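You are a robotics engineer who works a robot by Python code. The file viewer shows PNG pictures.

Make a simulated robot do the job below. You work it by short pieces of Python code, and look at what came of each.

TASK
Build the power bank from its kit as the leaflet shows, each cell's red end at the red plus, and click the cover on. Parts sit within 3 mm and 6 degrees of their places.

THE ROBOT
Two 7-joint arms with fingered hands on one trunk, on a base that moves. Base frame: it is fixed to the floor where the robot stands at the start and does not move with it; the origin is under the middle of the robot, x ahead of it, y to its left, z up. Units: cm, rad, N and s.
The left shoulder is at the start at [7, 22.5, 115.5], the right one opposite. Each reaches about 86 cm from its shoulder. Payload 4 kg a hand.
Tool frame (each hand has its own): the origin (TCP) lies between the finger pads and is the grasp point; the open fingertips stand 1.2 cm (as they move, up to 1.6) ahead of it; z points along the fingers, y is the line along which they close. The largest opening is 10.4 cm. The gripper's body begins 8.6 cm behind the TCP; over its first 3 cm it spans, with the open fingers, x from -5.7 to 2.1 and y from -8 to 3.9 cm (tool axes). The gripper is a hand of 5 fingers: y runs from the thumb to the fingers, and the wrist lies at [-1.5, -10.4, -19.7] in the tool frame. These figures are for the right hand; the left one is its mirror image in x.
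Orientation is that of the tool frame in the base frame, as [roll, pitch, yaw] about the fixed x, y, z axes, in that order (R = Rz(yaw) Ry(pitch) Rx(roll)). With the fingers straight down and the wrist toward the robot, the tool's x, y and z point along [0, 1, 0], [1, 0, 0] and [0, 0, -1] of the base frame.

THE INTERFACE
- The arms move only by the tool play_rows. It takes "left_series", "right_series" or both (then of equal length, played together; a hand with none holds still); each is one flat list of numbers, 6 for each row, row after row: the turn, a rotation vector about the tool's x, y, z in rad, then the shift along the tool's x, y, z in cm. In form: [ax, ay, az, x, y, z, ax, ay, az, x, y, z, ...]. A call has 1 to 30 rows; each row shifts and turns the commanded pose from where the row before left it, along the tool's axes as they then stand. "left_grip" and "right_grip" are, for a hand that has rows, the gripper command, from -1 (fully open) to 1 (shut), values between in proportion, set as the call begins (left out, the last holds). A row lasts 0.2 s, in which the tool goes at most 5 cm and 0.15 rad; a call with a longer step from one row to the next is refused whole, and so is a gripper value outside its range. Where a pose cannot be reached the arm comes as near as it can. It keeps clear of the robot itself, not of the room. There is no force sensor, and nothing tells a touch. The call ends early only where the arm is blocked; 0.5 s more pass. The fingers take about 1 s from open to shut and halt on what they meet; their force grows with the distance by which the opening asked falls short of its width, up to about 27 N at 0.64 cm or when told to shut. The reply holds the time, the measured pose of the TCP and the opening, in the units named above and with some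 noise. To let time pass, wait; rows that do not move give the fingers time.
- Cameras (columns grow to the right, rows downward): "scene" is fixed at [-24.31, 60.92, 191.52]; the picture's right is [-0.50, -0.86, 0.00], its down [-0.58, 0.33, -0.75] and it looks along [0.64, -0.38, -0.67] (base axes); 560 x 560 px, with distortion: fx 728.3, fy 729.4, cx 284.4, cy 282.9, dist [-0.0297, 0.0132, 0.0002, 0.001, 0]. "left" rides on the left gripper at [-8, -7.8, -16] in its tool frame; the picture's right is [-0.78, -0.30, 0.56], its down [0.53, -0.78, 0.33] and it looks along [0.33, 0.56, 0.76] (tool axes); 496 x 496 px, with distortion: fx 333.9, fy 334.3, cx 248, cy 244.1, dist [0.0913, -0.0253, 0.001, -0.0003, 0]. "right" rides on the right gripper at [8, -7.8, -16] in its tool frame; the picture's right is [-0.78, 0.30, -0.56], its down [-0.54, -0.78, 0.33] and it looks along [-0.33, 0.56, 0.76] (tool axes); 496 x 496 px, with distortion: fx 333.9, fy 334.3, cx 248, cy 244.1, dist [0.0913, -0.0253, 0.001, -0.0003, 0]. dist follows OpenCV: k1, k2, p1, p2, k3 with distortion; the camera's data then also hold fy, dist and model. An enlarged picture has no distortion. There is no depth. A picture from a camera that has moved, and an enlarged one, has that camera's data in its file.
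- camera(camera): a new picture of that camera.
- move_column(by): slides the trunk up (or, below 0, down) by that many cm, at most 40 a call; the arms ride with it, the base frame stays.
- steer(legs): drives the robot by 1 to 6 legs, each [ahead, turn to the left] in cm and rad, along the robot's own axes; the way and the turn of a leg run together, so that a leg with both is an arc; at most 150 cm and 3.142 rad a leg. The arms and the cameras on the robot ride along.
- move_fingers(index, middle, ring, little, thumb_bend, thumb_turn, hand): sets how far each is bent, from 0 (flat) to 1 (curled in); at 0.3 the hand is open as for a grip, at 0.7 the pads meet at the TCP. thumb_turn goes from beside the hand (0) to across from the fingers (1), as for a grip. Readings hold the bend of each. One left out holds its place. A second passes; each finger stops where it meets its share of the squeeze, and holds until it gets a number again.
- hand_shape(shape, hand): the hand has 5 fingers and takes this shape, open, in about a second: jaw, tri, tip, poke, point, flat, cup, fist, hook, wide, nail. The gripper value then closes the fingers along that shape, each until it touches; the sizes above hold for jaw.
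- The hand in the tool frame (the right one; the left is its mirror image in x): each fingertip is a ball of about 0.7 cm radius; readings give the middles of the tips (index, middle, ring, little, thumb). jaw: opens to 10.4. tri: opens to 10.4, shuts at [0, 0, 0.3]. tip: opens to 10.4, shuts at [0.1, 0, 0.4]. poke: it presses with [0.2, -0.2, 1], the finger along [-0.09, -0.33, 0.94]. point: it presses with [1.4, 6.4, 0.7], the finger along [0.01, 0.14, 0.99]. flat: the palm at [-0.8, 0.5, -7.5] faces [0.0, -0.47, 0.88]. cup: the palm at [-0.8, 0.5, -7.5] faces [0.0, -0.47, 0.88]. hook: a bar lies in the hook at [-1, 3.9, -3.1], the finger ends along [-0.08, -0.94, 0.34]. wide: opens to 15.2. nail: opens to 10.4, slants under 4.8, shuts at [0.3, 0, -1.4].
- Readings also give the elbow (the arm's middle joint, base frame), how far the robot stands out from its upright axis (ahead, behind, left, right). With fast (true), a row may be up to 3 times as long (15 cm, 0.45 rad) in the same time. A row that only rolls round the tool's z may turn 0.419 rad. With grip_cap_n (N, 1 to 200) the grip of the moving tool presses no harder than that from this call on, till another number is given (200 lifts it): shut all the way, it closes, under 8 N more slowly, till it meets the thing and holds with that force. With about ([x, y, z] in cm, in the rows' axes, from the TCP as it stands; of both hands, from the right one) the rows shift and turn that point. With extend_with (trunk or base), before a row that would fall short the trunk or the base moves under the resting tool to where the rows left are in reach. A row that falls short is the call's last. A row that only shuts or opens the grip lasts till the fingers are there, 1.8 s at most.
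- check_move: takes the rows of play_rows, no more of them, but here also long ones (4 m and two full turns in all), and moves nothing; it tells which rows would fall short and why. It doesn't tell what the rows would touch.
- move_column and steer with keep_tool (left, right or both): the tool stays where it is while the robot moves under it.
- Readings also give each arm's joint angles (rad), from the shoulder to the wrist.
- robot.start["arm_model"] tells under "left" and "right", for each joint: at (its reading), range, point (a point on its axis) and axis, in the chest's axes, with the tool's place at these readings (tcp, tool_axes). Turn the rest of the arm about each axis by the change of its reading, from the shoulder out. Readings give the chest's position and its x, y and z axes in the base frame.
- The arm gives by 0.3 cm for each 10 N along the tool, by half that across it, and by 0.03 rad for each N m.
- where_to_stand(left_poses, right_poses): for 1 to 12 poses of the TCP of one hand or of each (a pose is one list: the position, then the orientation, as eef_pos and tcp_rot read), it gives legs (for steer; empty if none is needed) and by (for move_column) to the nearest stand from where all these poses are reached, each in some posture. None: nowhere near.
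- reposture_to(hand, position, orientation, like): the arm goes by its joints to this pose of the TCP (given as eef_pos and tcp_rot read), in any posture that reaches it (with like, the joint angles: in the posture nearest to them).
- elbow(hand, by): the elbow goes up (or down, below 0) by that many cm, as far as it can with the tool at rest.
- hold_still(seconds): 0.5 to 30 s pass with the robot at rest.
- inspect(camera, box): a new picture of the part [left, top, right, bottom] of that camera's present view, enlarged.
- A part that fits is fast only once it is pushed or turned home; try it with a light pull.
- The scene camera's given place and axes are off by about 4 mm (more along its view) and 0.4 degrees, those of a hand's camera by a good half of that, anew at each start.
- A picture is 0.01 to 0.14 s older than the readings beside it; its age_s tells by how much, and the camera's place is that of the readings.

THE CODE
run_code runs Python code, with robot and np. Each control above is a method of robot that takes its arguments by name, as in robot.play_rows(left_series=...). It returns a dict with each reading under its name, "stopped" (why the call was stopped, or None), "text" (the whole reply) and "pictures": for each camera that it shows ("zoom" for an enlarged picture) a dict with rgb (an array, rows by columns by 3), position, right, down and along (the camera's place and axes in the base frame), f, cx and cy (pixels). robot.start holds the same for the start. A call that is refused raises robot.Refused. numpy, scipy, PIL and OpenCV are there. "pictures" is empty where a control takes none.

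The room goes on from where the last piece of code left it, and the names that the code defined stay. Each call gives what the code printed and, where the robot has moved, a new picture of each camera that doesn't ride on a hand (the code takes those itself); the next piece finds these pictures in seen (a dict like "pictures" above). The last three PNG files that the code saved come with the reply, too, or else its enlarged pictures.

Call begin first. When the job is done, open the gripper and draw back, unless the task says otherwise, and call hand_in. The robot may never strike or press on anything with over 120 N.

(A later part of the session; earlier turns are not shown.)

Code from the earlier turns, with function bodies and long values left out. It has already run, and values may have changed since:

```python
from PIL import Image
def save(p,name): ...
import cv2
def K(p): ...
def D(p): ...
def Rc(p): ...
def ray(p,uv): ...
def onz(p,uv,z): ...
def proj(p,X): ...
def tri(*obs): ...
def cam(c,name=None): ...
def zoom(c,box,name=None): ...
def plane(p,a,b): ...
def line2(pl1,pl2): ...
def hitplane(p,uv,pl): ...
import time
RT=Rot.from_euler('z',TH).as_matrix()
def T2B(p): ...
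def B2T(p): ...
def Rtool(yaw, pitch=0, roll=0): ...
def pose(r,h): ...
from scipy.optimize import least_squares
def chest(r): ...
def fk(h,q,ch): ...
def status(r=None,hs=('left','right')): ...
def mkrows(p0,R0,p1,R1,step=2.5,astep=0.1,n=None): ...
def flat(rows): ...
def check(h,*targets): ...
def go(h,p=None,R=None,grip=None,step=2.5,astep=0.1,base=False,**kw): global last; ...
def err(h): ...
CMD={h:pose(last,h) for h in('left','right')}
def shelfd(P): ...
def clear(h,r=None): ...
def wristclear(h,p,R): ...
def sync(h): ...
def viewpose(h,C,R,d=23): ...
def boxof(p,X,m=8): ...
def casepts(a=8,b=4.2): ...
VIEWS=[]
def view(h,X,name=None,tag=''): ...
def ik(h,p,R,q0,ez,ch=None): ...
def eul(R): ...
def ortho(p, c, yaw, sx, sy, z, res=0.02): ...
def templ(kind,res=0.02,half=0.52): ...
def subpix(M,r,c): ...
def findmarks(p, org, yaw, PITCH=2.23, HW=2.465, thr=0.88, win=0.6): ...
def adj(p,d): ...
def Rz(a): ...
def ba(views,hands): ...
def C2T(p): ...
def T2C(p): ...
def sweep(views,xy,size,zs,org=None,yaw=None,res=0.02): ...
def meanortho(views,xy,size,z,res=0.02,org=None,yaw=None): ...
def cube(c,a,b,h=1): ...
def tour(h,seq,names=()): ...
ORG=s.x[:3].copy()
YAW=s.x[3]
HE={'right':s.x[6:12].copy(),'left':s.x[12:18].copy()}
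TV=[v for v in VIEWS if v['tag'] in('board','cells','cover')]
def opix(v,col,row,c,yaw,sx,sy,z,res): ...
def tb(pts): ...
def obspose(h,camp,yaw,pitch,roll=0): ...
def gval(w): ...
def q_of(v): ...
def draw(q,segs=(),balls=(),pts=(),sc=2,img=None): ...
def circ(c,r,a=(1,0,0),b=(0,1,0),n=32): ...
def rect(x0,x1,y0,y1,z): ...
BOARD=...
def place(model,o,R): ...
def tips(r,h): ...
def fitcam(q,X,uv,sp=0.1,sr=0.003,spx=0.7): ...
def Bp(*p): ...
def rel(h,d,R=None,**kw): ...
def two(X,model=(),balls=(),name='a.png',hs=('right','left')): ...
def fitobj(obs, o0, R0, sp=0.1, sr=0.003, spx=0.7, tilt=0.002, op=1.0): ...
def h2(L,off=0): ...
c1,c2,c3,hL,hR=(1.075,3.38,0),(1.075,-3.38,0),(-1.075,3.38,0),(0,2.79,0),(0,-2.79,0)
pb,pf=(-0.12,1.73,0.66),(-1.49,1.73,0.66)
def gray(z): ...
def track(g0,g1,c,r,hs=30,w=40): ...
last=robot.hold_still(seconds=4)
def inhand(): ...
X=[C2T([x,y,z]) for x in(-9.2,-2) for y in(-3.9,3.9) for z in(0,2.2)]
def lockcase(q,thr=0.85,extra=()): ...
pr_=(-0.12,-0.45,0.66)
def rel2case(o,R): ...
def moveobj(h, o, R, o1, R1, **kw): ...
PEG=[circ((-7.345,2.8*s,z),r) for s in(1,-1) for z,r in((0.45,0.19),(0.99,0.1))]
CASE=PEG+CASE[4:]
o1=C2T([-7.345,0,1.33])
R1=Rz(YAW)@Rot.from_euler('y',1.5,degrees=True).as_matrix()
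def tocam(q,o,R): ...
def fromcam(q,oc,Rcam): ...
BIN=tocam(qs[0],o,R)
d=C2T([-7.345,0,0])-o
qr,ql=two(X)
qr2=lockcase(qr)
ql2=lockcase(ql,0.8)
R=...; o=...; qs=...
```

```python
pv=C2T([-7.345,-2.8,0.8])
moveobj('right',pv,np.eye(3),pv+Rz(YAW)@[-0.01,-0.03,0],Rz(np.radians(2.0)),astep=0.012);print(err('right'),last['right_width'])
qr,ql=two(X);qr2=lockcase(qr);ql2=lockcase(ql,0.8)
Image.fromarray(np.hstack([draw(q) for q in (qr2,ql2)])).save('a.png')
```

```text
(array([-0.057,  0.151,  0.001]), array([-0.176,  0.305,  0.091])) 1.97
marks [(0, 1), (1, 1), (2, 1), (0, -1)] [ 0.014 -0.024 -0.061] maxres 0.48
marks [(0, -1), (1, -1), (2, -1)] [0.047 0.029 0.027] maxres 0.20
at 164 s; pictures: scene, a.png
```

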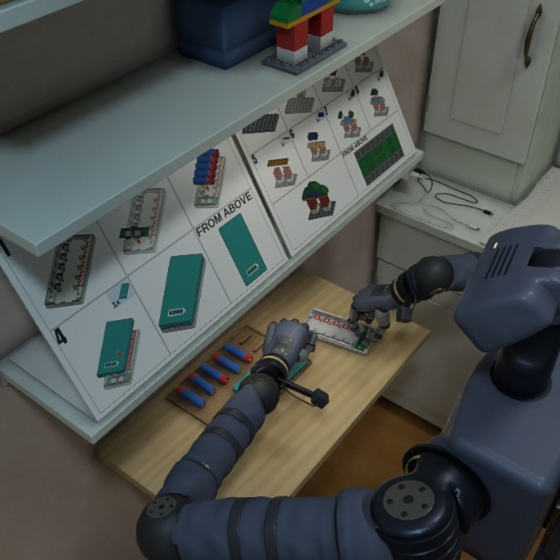

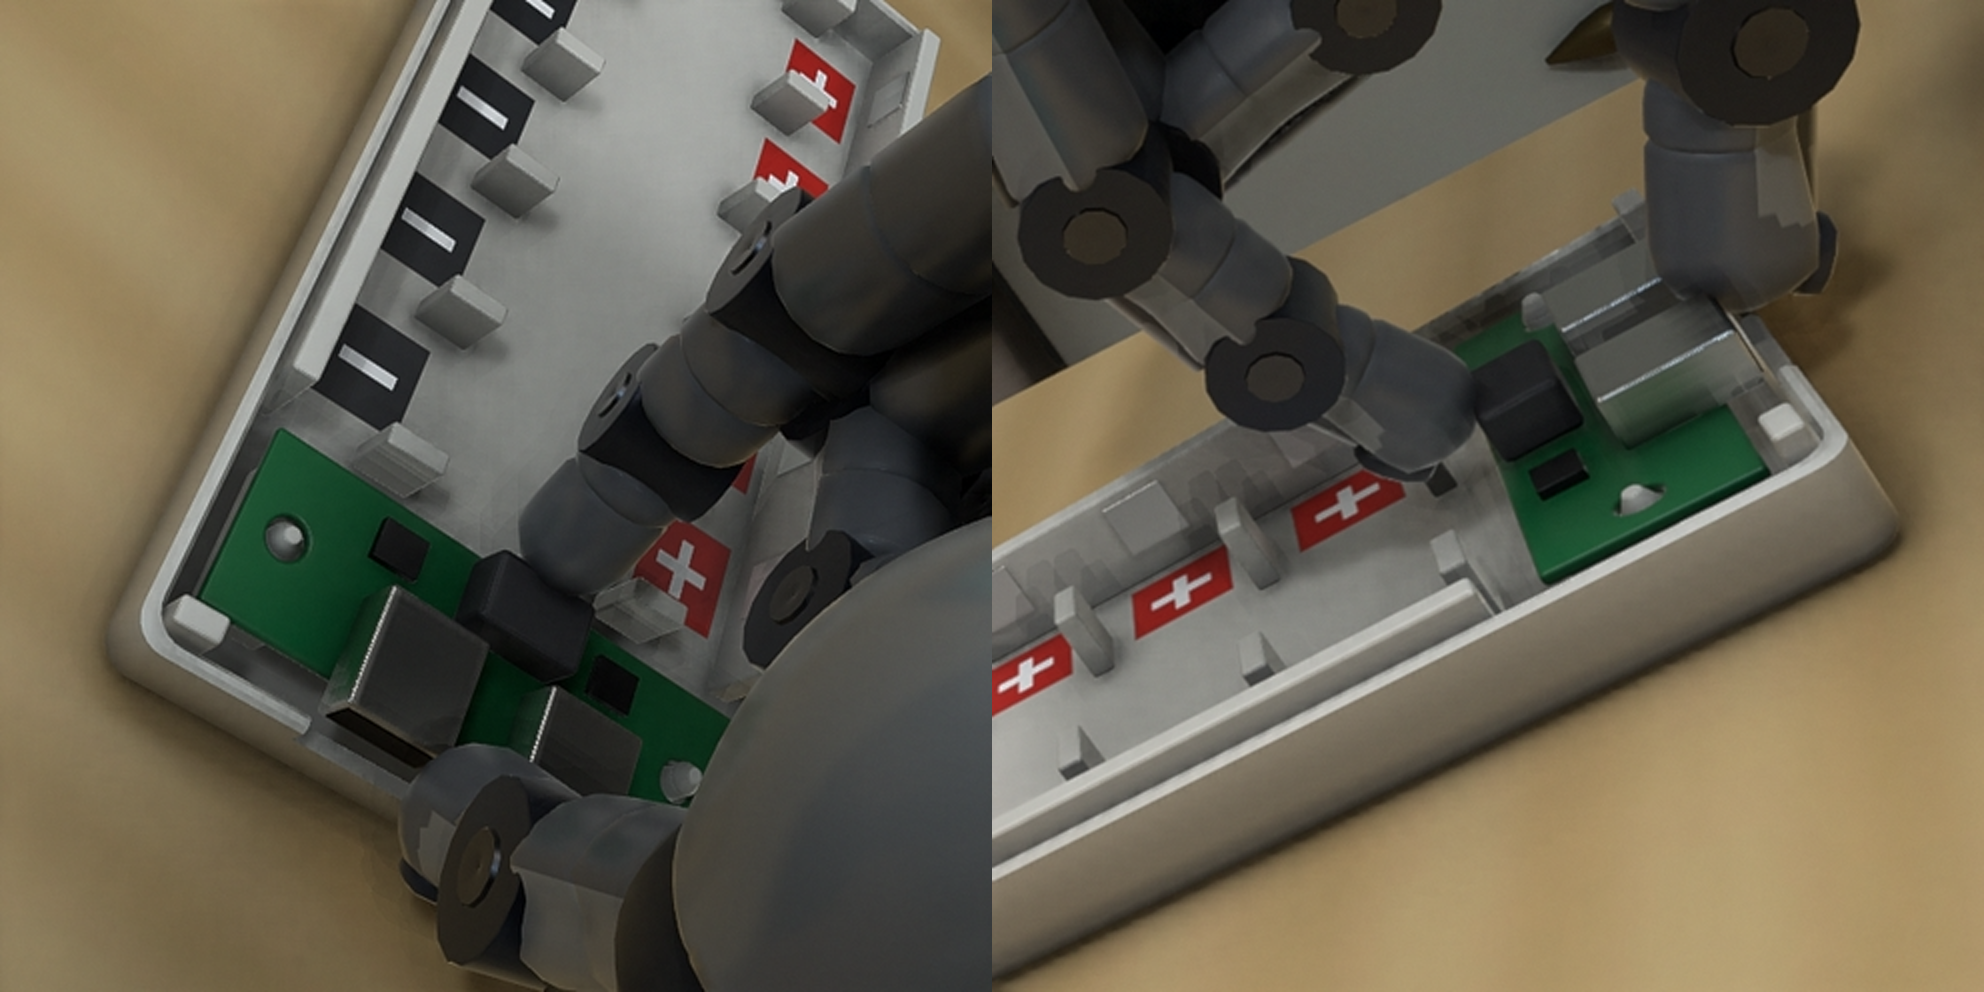

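```python
rel('right',[0,0,-0.12]);print(err('right'))
last=robot.play_rows(right_series=[0]*6,right_grip=gval(3.2));print(last['right_width'])
rel('right',[0,0,2.5],step=0.8)
qr,ql=two(X);qr2=lockcase(qr);ql2=lockcase(ql,0.8)
Image.fromarray(np.hstack([draw(q,place(BOARD[:5],C2T([-7.345,0,0.57]),Rz(YAW))) for q in (qr2,ql2)])).save('a.png')
```

```text
(array([-0.246,  0.165,  0.101]), array([0.084, 0.184, 0.09 ]))
3.13
marks [(0, 1), (1, 1), (2, 1), (0, -1)] [-0.064  0.027  0.016] maxres 0.35
marks [(0, -1), (1, -1), (2, -1)] [0.046 0.029 0.028] maxres 0.19
at 168 s; pictures: scene, a.png
```

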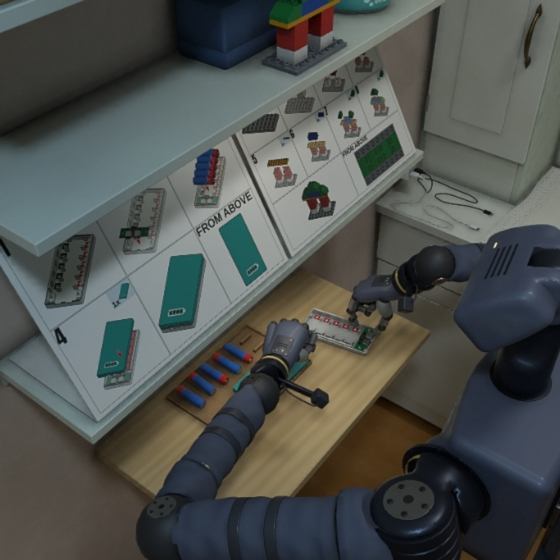

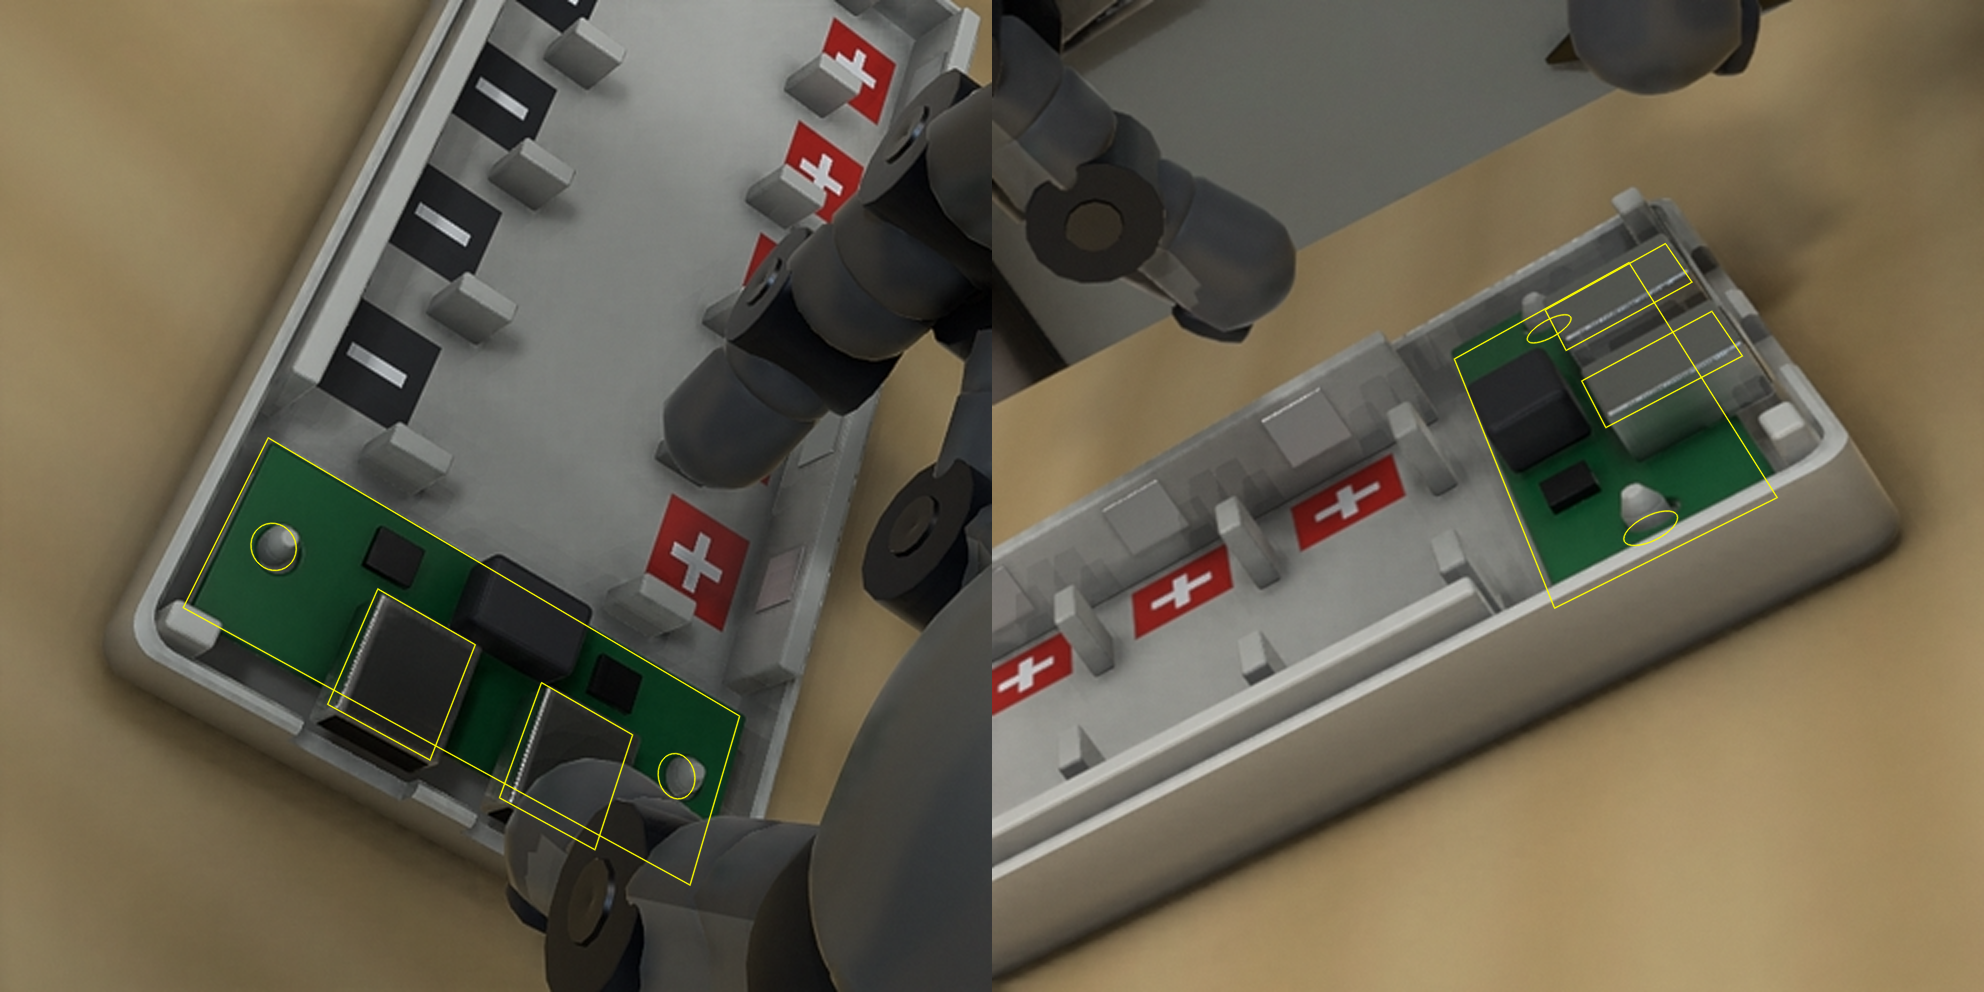

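```python
bxl=boxof(VIEWS[-1]['p'],[C2T([x,y,z]) for x in(-9.2,-4) for y in(-3.9,3.9) for z in(0,1.5)])
za=zoom('left',bxl)
last=robot.hand_shape(shape='poke',hand='right');print(last['right_fingertips'])
def pokepose(h,P,R):
    s=1 if h=='right' else -1
    c=np.array(last[h+'_fingertips'][0])   # ball centre
    return np.array(P,float)+[0,0,0.68]-RT.T@R@c,R
Rp=Rtool(11.3,-12)
def press(h,P,R,depth=0.45,hover=1.2,log=True):
    p,R=pokepose(h,P,R)
    go(h,p+[0,0,hover],R,step=1.5);e0=err(h)[0]
    go(h,p+[0,0,0.2]-[e0[0],e0[1],0],step=0.5);e1=err(h)[0]
    zs=[]
    for d in np.arange(0.1,depth+0.01,(depth-0.1)/2):
        go(h,p-[e0[0],e0[1],d],step=0.2);zs.append((round(d,2),round(float(err(h)[0][2]-e1[2]),2)))
    print('press',e0,e1,zs);return p
p=press('right',C2T([-7.75,1.35,1.28]),Rp,0.5);zb=zoom('left',bxl);rel('right',[0,0,1.6],step=0.8)
p=press('right',C2T([-7.75,-1.35,1.28]),Rp,0.5);zc=zoom('left',bxl);rel('right',[0,0,3],step=0.8)
zd=zoom('left',bxl)
Image.fromarray(np.vstack([np.hstack([za['rgb'],zb['rgb']]),np.hstack([zc['rgb'],zd['rgb']])])).resize((1488,1488),Image.LANCZOS).save('a.png')
```

```text
[[0.23, 0.76, 0.47], [-0.88, -0.28, -4.35], [-2.45, -0.68, -5.08], [-3.81, -0.85, -5.59], [1.02, 0.12, -3.88]]
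press [ 0.355 -0.381  0.285] [ 0.464 -0.313  0.235] [(np.float64(0.1), -0.01), (np.float64(0.3), 0.02), (np.float64(0.5), 0.4)]
press [ 0.297 -0.407 -0.632] [ 0.4   -0.322 -0.382] [(np.float64(0.1), 0.28), (np.float64(0.3), 0.48), (np.float64(0.5), 0.56)]
at 180 s; pictures: scene, a.png
```

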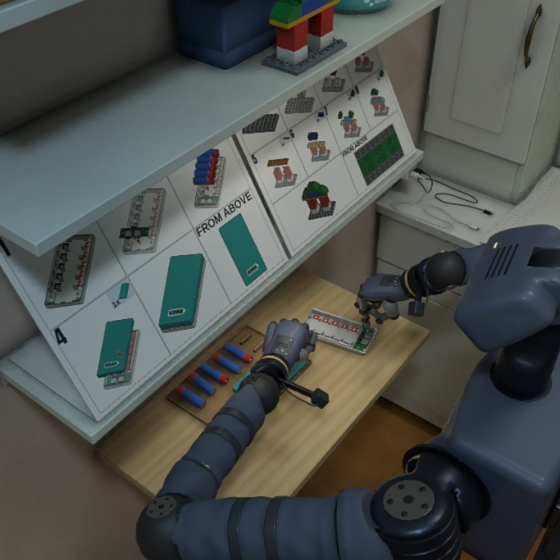

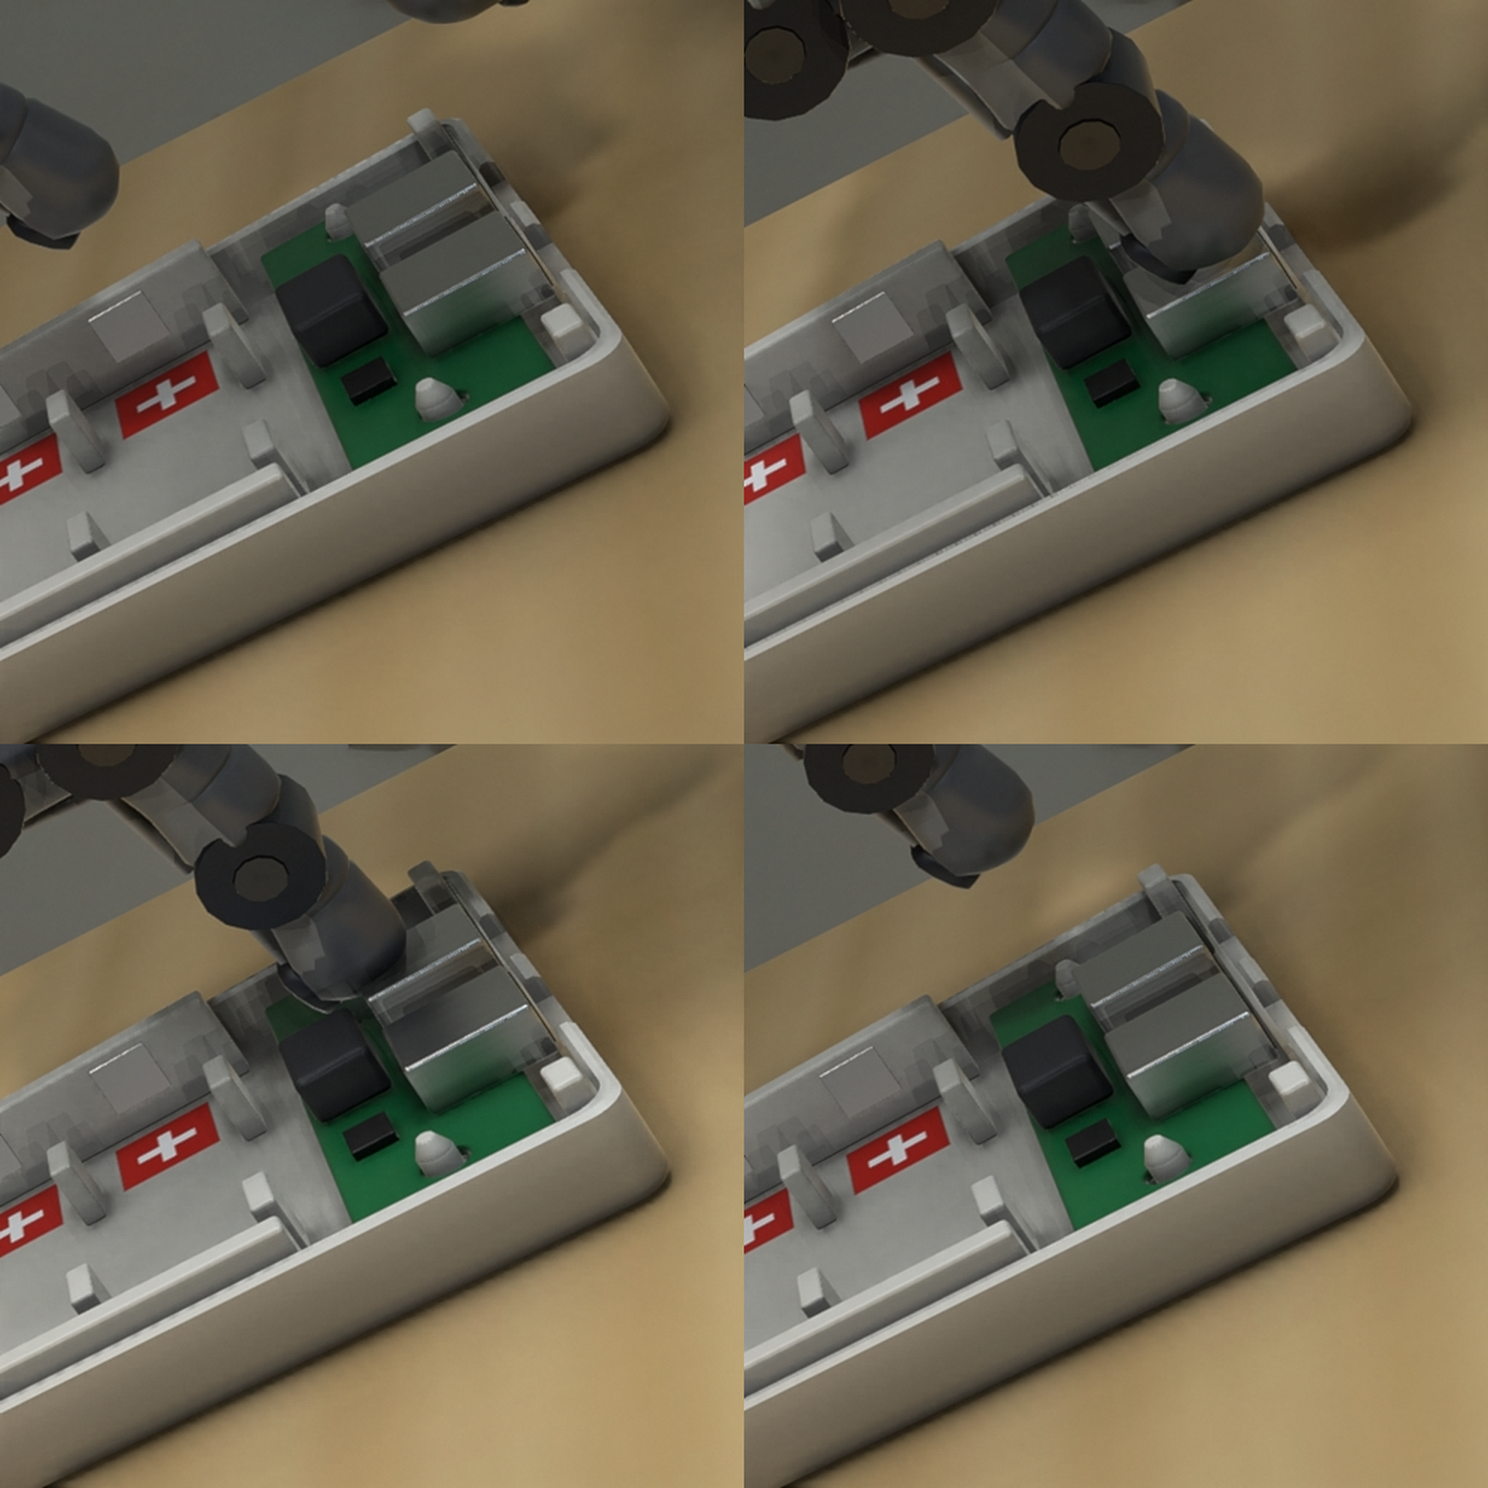

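```python
status();
last=robot.hand_shape(shape='tip',hand='right')
go('right',[56,-35,85.5],Rtool(5),grip=gval(2.7));status(hs=['right']);print(err('right'))
qr,ql=two(X);qr2=lockcase(qr);ql2=lockcase(ql,0.8)
Image.fromarray(np.hstack([draw(q,place(BOARD[:5],C2T([-7.345,0,0.61]),Rz(YAW))+place(CASE[:7],ORG,Rz(YAW))) for q in (qr2,ql2)])).save('a.png')
```

```text
left tcp [ 58.835 -16.124  86.95 ] yaw -72.1 z [0.211, -0.635, -0.743] w 9.6 wrist [53.798  4.191 94.66 ] elbow [ 45.342  33.578 100.127] q [1.281, 0.552, -1.663, 1.866, 0.044, -0.105, 1.23]
right tcp [ 53.192 -31.118  84.24 ] yaw 12.0 z [0.15, 0.04, -0.988] w 0.0 wrist [ 40.464 -35.59  102.172] elbow [ 20.387 -59.289 102.447] q [0.208, 1.391, -0.414, 2.449, 0.712, -1.005, 0.899]
base [11.09, -0.15, 0.392] chest [ 10.375  -4.427 108.62 ] stopped None t 180.1
right tcp [ 56.489 -35.207  84.54 ] yaw 5.4 z [-0.055, -0.006, -0.998] w 3.04 wrist [ 47.528 -37.668 104.775] elbow [ 24.525 -57.566  98.47 ] q [0.483, 1.213, -0.468, 2.211, 0.969, -1.328, 0.684]
base [11.09, -0.15, 0.392] chest [ 10.344  -4.424 108.62 ] stopped None t 182.3
(array([ 0.489, -0.207, -0.96 ]), array([-0.347,  3.167,  0.442]))
marks [(0, 1), (1, 1), (2, 1), (0, -1), (1, -1), (2, -1), (3, -1)] [-0.066  0.131 -0.004] maxres 0.31
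marks [(0, -1), (1, -1), (2, -1)] [ 0.034 -0.14   0.01 ] maxres 0.11
at 182 s; pictures: scene, a.png
```

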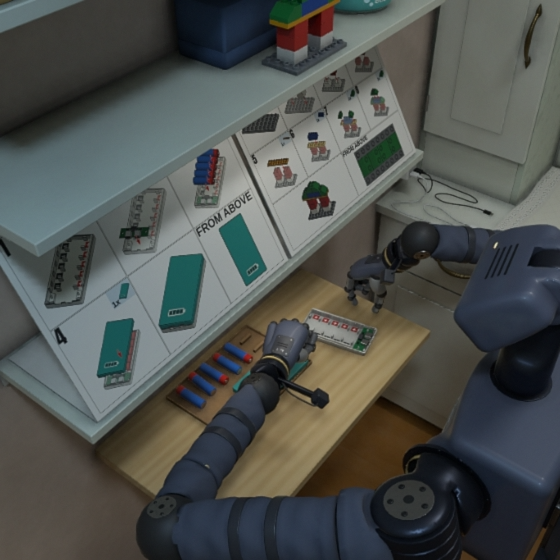

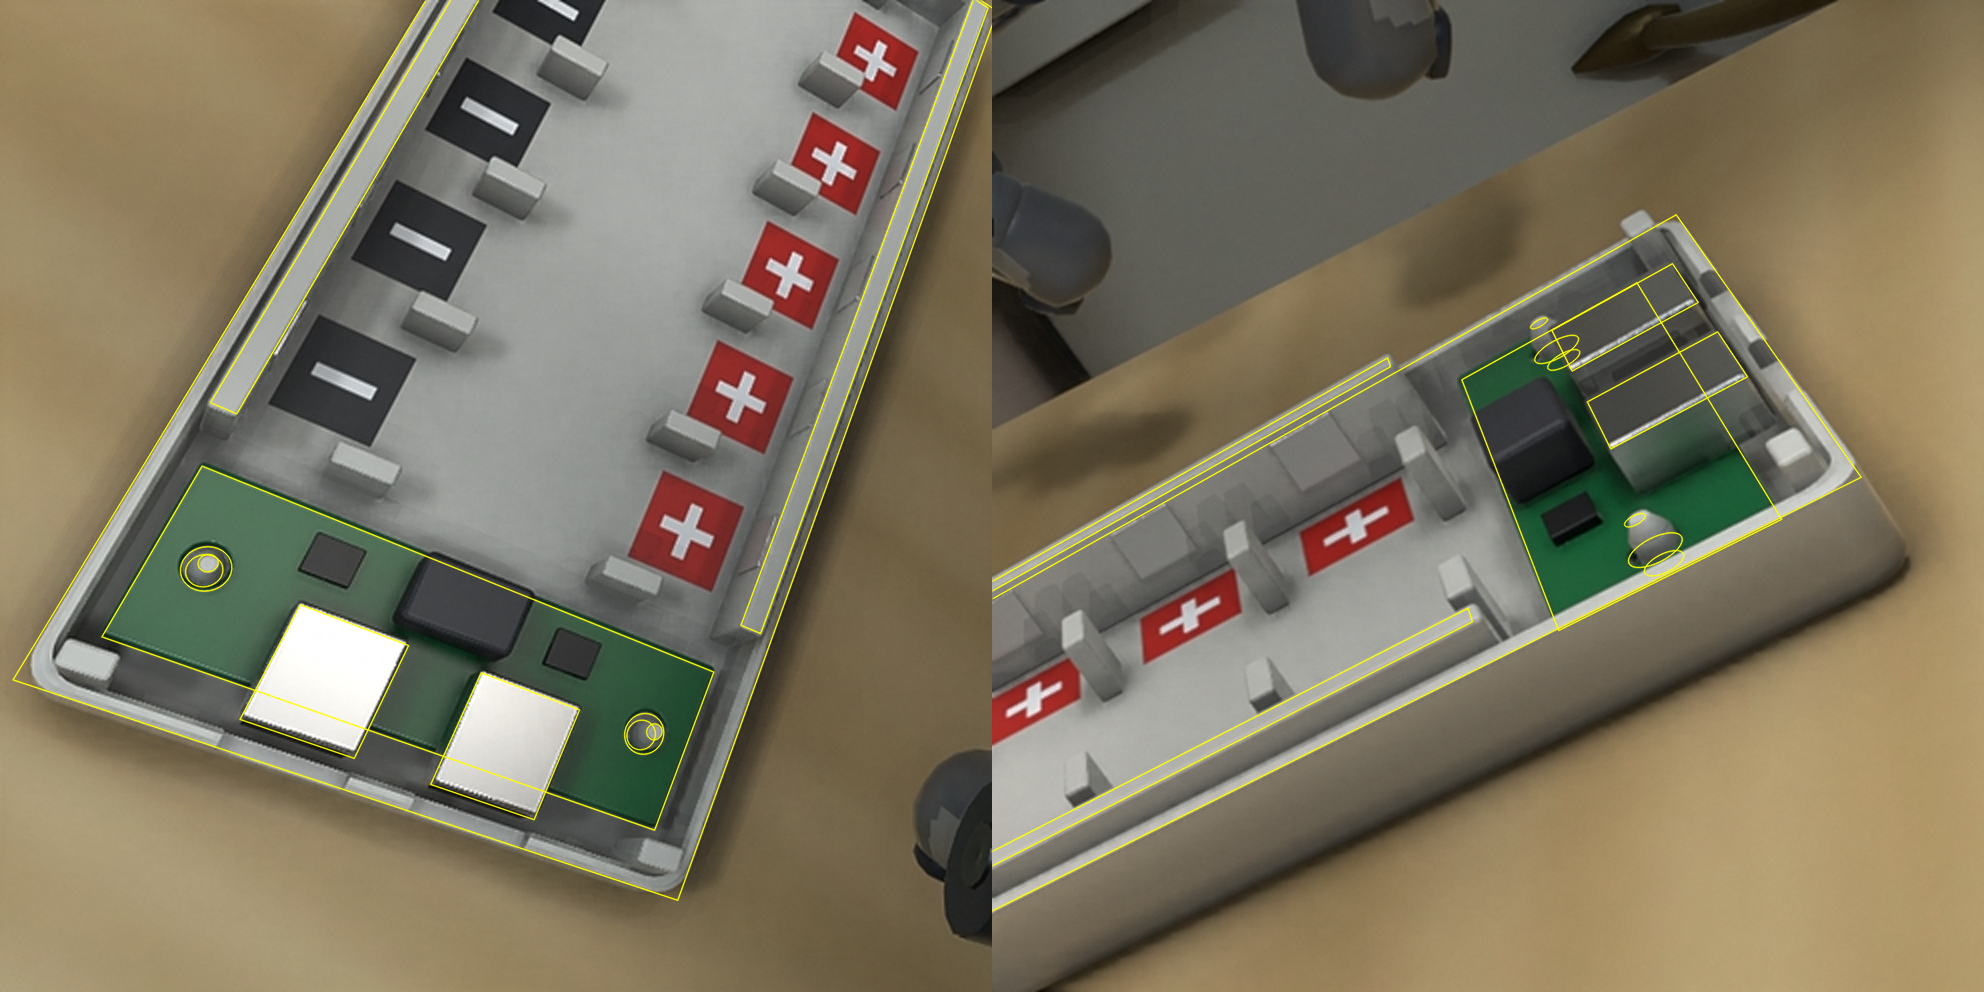

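```python
STD=set(robot.start.keys())|{'text','pictures','stopped'}
_go=go
def go(h,p=None,R=None,free=False,**kw):
    r=_go(h,p,R,**kw)
    ex={k:v for k,v in r.items() if k not in STD}
    if ex: print('extra',ex)
    e,a=err(h)
    if np.linalg.norm(e)>0.45 or np.linalg.norm(a)>1.0:
        print('large error',h,e,a)
        if free:
            tgt=CMD[h];sync(h);r=_go(h,tgt[0],tgt[1],base=True);print(' ->',*err(h))
    return r
sync('right');sync('left')
t=obspose('left',(42,10,92),-12,-45);print(t[0],check('left',t))
go('left',[58,2,87.5],Rtool(-45,-43),free=True);go('left',*t,free=True);status(hs=['left'])
go('right',[61,-18,85.3],Rtool(45),free=True);status(hs=['right'])
print(Rtool(90,0,15).T@RT)  # rows: tool axes in table frame
CELL0=np.array([71.9,4.2,81.3])
```

```text
[60.125 14.326 86.202] every row is in reach
left fingertips at the last pose, as now bent (base frame): [[45.7, 34.8, 90.2], [45.3, 36.4, 90.1], [44.6, 37.7, 90.2], [44.0, 38.9, 90.5], [50.3, 34.3, 89.1]]
extra {"left joints allow a turn about the tool's z of": [5.061, -1.745]}
extra {"left joints allow a turn about the tool's z of": [1.047, -1.92]}
left tcp [60.304 14.285 86.44 ] yaw -11.7 z [0.689, -0.146, -0.71] w 9.6 wrist [39.802 20.096 93.118] elbow [26.907 47.918 98.081] q [0.684, 1.187, -1.26, 2.389, -0.508, -0.972, 1.627]
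base [11.09, -0.15, 0.392] chest [ 10.379  -4.418 108.63 ] stopped None t 186.1
extra {"right joints allow a turn about the tool's z of": [2.618, -3.142]}
right tcp [ 61.007 -18.214  85.53 ] yaw 45.4 z [0.003, 0.004, -1.0] w 2.41 wrist [ 54.625 -26.854 105.232] elbow [ 36.409 -48.522  92.447] q [0.81, 0.749, -0.714, 2.018, 1.082, -1.375, 0.133]
base [11.09, -0.15, 0.392] chest [ 10.349  -4.438 108.63 ] stopped None t 188.3
[[-0.966  0.     0.259]
 [ 0.     1.     0.   ]
 [-0.259  0.    -0.966]]
at 188 s; pictures: scene
```

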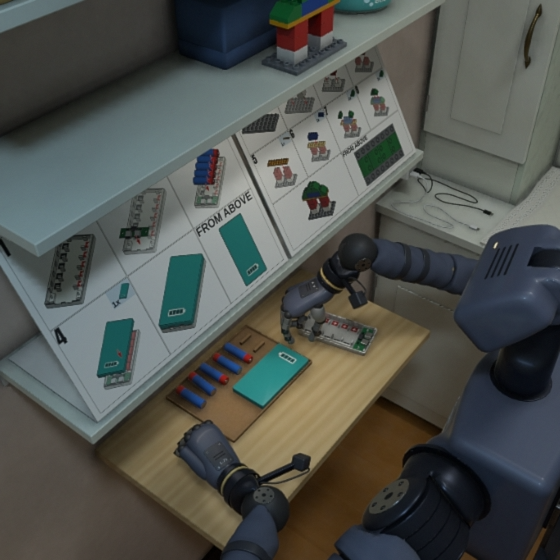

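```python
STD|={"left joints allow a turn about the tool's z of","right joints allow a turn about the tool's z of"}
t=([68.5,-6,85.3],Rtool(88,0,-15));print(wristclear('right',*t),check('right',t))
go('right',*t,free=True);status(hs=['right']);print(clear('right'))
CV=[]
view('right',cube([72,-3,80.3],3.5,8.5,2),'a.png','cells');CV.append(VIEWS[-1])
view('left',cube([72,-3,80.3],3.5,8.5,2),'b.png','cells');CV.append(VIEWS[-1])
save(VIEWS[-1]['p'],'c.png')
```

```text
(array([ 64.489, -16.266, 104.717]), 3.2830326544515716) every row is in reach
right fingertips at the last pose, as now bent (base frame): [[65.0, 22.8, 85.0], [65.5, 20.4, 90.2], [66.8, 20.6, 91.4], [67.8, 20.9, 92.4], [66.5, 18.9, 85.1]]
right tcp [68.561 -6.09  85.35 ] yaw 88.0 z [0.26, -0.007, -0.966] w 2.41 wrist [ 64.473 -16.515 104.838] elbow [ 44.8   -37.957  93.978] q [1.042, 0.384, -0.899, 1.552, 1.237, -1.299, -0.724]
base [11.09, -0.15, 0.392] chest [ 10.355  -4.451 108.63 ] stopped None t 190.4
3.2
at 190 s; pictures: scene, a.png, b.png, c.png
```

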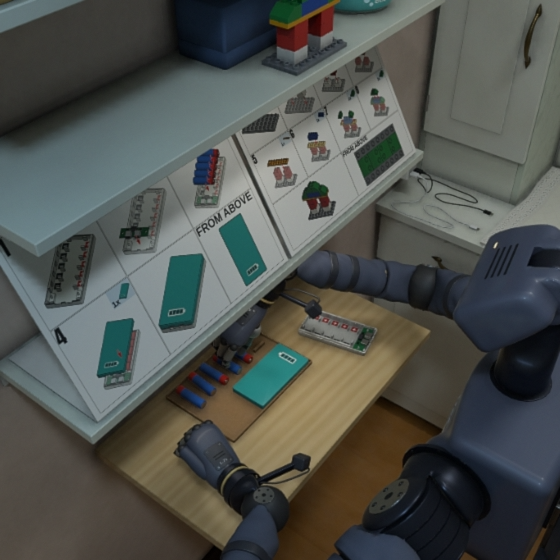

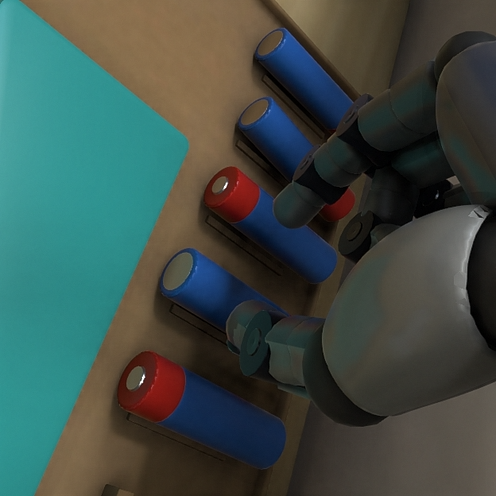

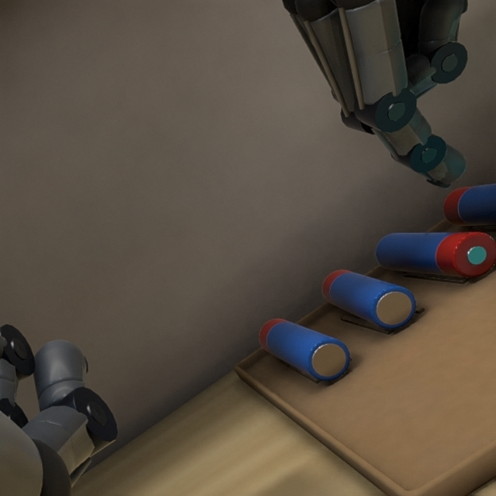

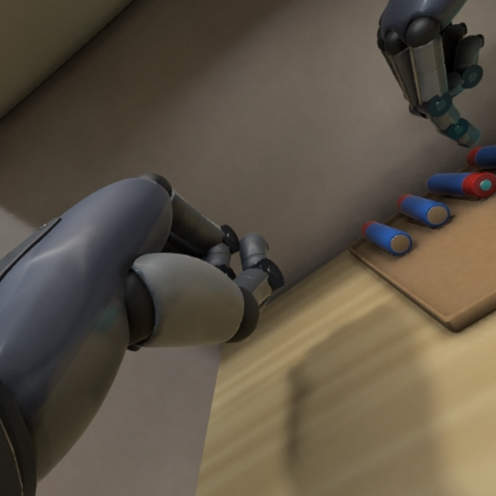

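```python
from scipy.spatial import ConvexHull
from scipy.ndimage import map_coordinates
CR,CL,CF=0.915,6.5,0.12
def cellscore(q):
    if '_s' not in q:
        im=cv2.GaussianBlur(q['rgb'].astype(np.float32),(0,0),0.7);R_,G_,B_=im[...,0],im[...,1],im[...,2];S=R_+G_+B_+12
        q['_s']=np.maximum(((B_-G_)/S-0.02)/0.26,((R_-G_)/S-0.11)/0.34).clip(0,1)
    return q['_s']
def cframe(a):
    a=a/np.linalg.norm(a);b=np.cross([0,0,1.],a);b/=np.linalg.norm(b);return a,b,np.cross(a,b)
def cpts(P,c,a,r,L,f):
    # P rows: s (-1..1), alpha, theta
    a,b,n=cframe(a);ax=P[:,0]*(L/2-f+f*np.sin(P[:,1]));rr=r-f+f*np.cos(P[:,1])
    return c+ax[:,None]*a+rr[:,None]*(np.cos(P[:,2])[:,None]*b+np.sin(P[:,2])[:,None]*n)
PG=np.array([(s,al,th) for s in(-1,1) for al in np.linspace(0,np.pi/2,5) for th in np.linspace(0,2*np.pi,72,endpoint=False)])
def projT(q,X): return proj(q,np.asarray(X)@RT.T)
def silh(q,c,a,r,L,f):
    uv=projT(q,cpts(PG,c,a,r,L,f));hv=ConvexHull(uv).vertices;P=[];N=[]
    for k,i in enumerate(hv):
        j=hv[(k+1)%len(hv)];d=uv[j]-uv[i];ln=np.linalg.norm(d);nrm=np.array([d[1],-d[0]])/max(ln,1e-9)
        if PG[i,0]!=PG[j,0]:
            for t in np.linspace(0.03,0.97,24): P.append((PG[i,0]*(1-2*t),0,PG[i,2]));N.append(nrm)
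        else: P.append(PG[i]);N.append(nrm)
    return np.array(P),np.array(N)
def edges(q,c,a,r,L,f,w):
    P,N=silh(q,c,a,r,L,f);uv=projT(q,cpts(P,c,a,r,L,f));S=cellscore(q);t=np.arange(-w-4,w+4.01,0.5)
    G=uv[:,None]+N[:,None]*t[None,:,None];V=map_coordinates(S,[G[...,1],G[...,0]],order=1,cval=np.nan);keep=[];U=[]
    for k in range(len(P)):
        v=V[k]
        if np.isnan(v).any(): continue
        cr=[i for i in range(8,len(t)-9) if v[i]>=0.5>v[i+1] and v[i-6:i-2].min()>0.65 and v[i+4:i+8].max()<0.3]
        if not cr: continue
        i=min(cr,key=lambda i:abs(t[i]));tt=t[i]+0.5*(v[i]-0.5)/(v[i]-v[i+1]);keep.append(k);U.append(uv[k]+N[k]*tt)
    return P[keep],N[keep],np.array(U).reshape(-1,2)
def adir(yaw,pit): return np.array([np.cos(yaw)*np.cos(pit),np.sin(yaw)*np.cos(pit),np.sin(pit)])
def fitcells(qs,cells,sp=0.1,sr=0.002,size=False,ws=(14,8,4,3),tiltsd=0.003,verbose=True):
    # cells rows: x,y,z,yaw,pitch of the red-pointing axis (table frame)
    nc=len(cells);c0=np.array(cells,float);x=np.r_[c0.ravel(),CR,CL,CF,np.zeros(6*len(qs))];o=5*nc
    for w in ws:
        Q=[adj(q,x[o+3+6*j:o+9+6*j]) for j,q in enumerate(qs)]
        for q in qs: cellscore(q)
        for q,q1 in zip(qs,Q): q1['_s']=q['_s']
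        E=[(j,i,*edges(Q[j],x[5*i:5*i+3],adir(*x[5*i+3:5*i+5]),*x[o:o+3],w)) for j in range(len(qs)) for i in range(nc)];E=[e for e in E if len(e[2])]
        def parts(x):
            Q=[adj(q,x[o+3+6*j:o+9+6*j]) for j,q in enumerate(qs)]
            return np.concatenate([((projT(Q[j],cpts(P,x[5*i:5*i+3],adir(*x[5*i+3:5*i+5]),*x[o:o+3]))-U)*N).sum(1) for j,i,P,N,U in E])
        for it in range(3):
            r0=parts(x);sc=max(0.6,w/5);W=1/np.sqrt(1+(r0/sc)**2)/sc/2
            def f(x):
                cc=x[:o].reshape(-1,5);e=x[o+3:].reshape(-1,6)
                return np.r_[parts(x)*W,(cc[:,:3]-c0[:,:3]).ravel()/1.0,(cc[:,3]-c0[:,3])/0.2,(cc[:,4]-c0[:,4])/tiltsd,(x[o:o+3]-[CR,CL,CF])/(0.1 if size else 1e-4),e[:,:3].ravel()/sp,e[:,3:].ravel()/sr]
            s=least_squares(f,x,method='lm',max_nfev=3*len(x)+3);x=s.x
    r0=parts(x)
    if verbose: print('edge pts',[(j,i,len(P)) for j,i,P,N,U in E],'median res %.2f'%np.median(np.abs(r0)))
    return x[:o].reshape(-1,5),x[o:o+3],[adj(q,x[o+3+6*j:o+9+6*j]) for j,q in enumerate(qs)]
def cellsegs(q,cl,sz=None):
    sz=(CR,CL,CF) if sz is None else sz
    P,N=silh(q,cl[:3],adir(*cl[3:5]),*sz);X=cpts(P,cl[:3],adir(*cl[3:5]),*sz);return [list(X)+[X[0]]]
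cells0=[(71.95,4.2,81.35,0,0),(72.5,0.35,81.35,np.radians(-5),0),(72.3,-3.1,81.35,np.pi,0),(71.95,-6.8,81.35,0,0),(71.95,-10.4,81.35,np.pi,0)]
qs=[q_of(v) for v in CV]+[q_of(TV[3])]+[adj(v['p'],HE['left']) for v in TV[:2]]
Image.fromarray(np.hstack([draw(q,sum([cellsegs(q,np.array(c)) for c in cells0],[])) for q in qs[:2]])).save('a.png')
t0=time.time();CELLS,sz,Q=fitcells(qs,cells0,size=True);print(time.time()-t0);print(CELLS[:,:3],np.degrees(CELLS[:,3:]),sz)
Image.fromarray(np.hstack([draw(q,sum([cellsegs(q,c,sz) for c in CELLS],[])) for q in Q[:2]])).save('b.png')
Image.fromarray(np.hstack([draw(q,sum([cellsegs(q,c,sz) for c in CELLS],[])) for q in Q[2:4]])).save('c.png')
```

```text
edge pts [(0, 0, 56), (0, 1, 81), (0, 2, 85), (0, 3, 36), (0, 4, 56), (1, 0, 29), (1, 1, 24), (1, 2, 26), (1, 3, 21), (2, 1, 75), (2, 2, 57), (2, 3, 101), (2, 4, 90), (3, 0, 101), (3, 1, 99), (3, 2, 98), (3, 3, 101), (3, 4, 38), (4, 0, 58), (4, 1, 104), (4, 2, 111), (4, 3, 121), (4, 4, 107)] median res 0.33
39.90153431892395
[[ 71.686   4.103  81.212]
 [ 72.168   0.257  81.232]
 [ 71.928  -3.098  81.239]
 [ 71.659  -6.788  81.25 ]
 [ 71.67  -10.412  81.267]] [[ -0.255  -0.013]
 [ -6.277  -0.089]
 [179.716   0.099]
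 [ -0.084  -0.076]
 [179.744  -0.014]] [0.851 5.914 0.182]
at 190 s; pictures: a.png, b.png, c.png
```

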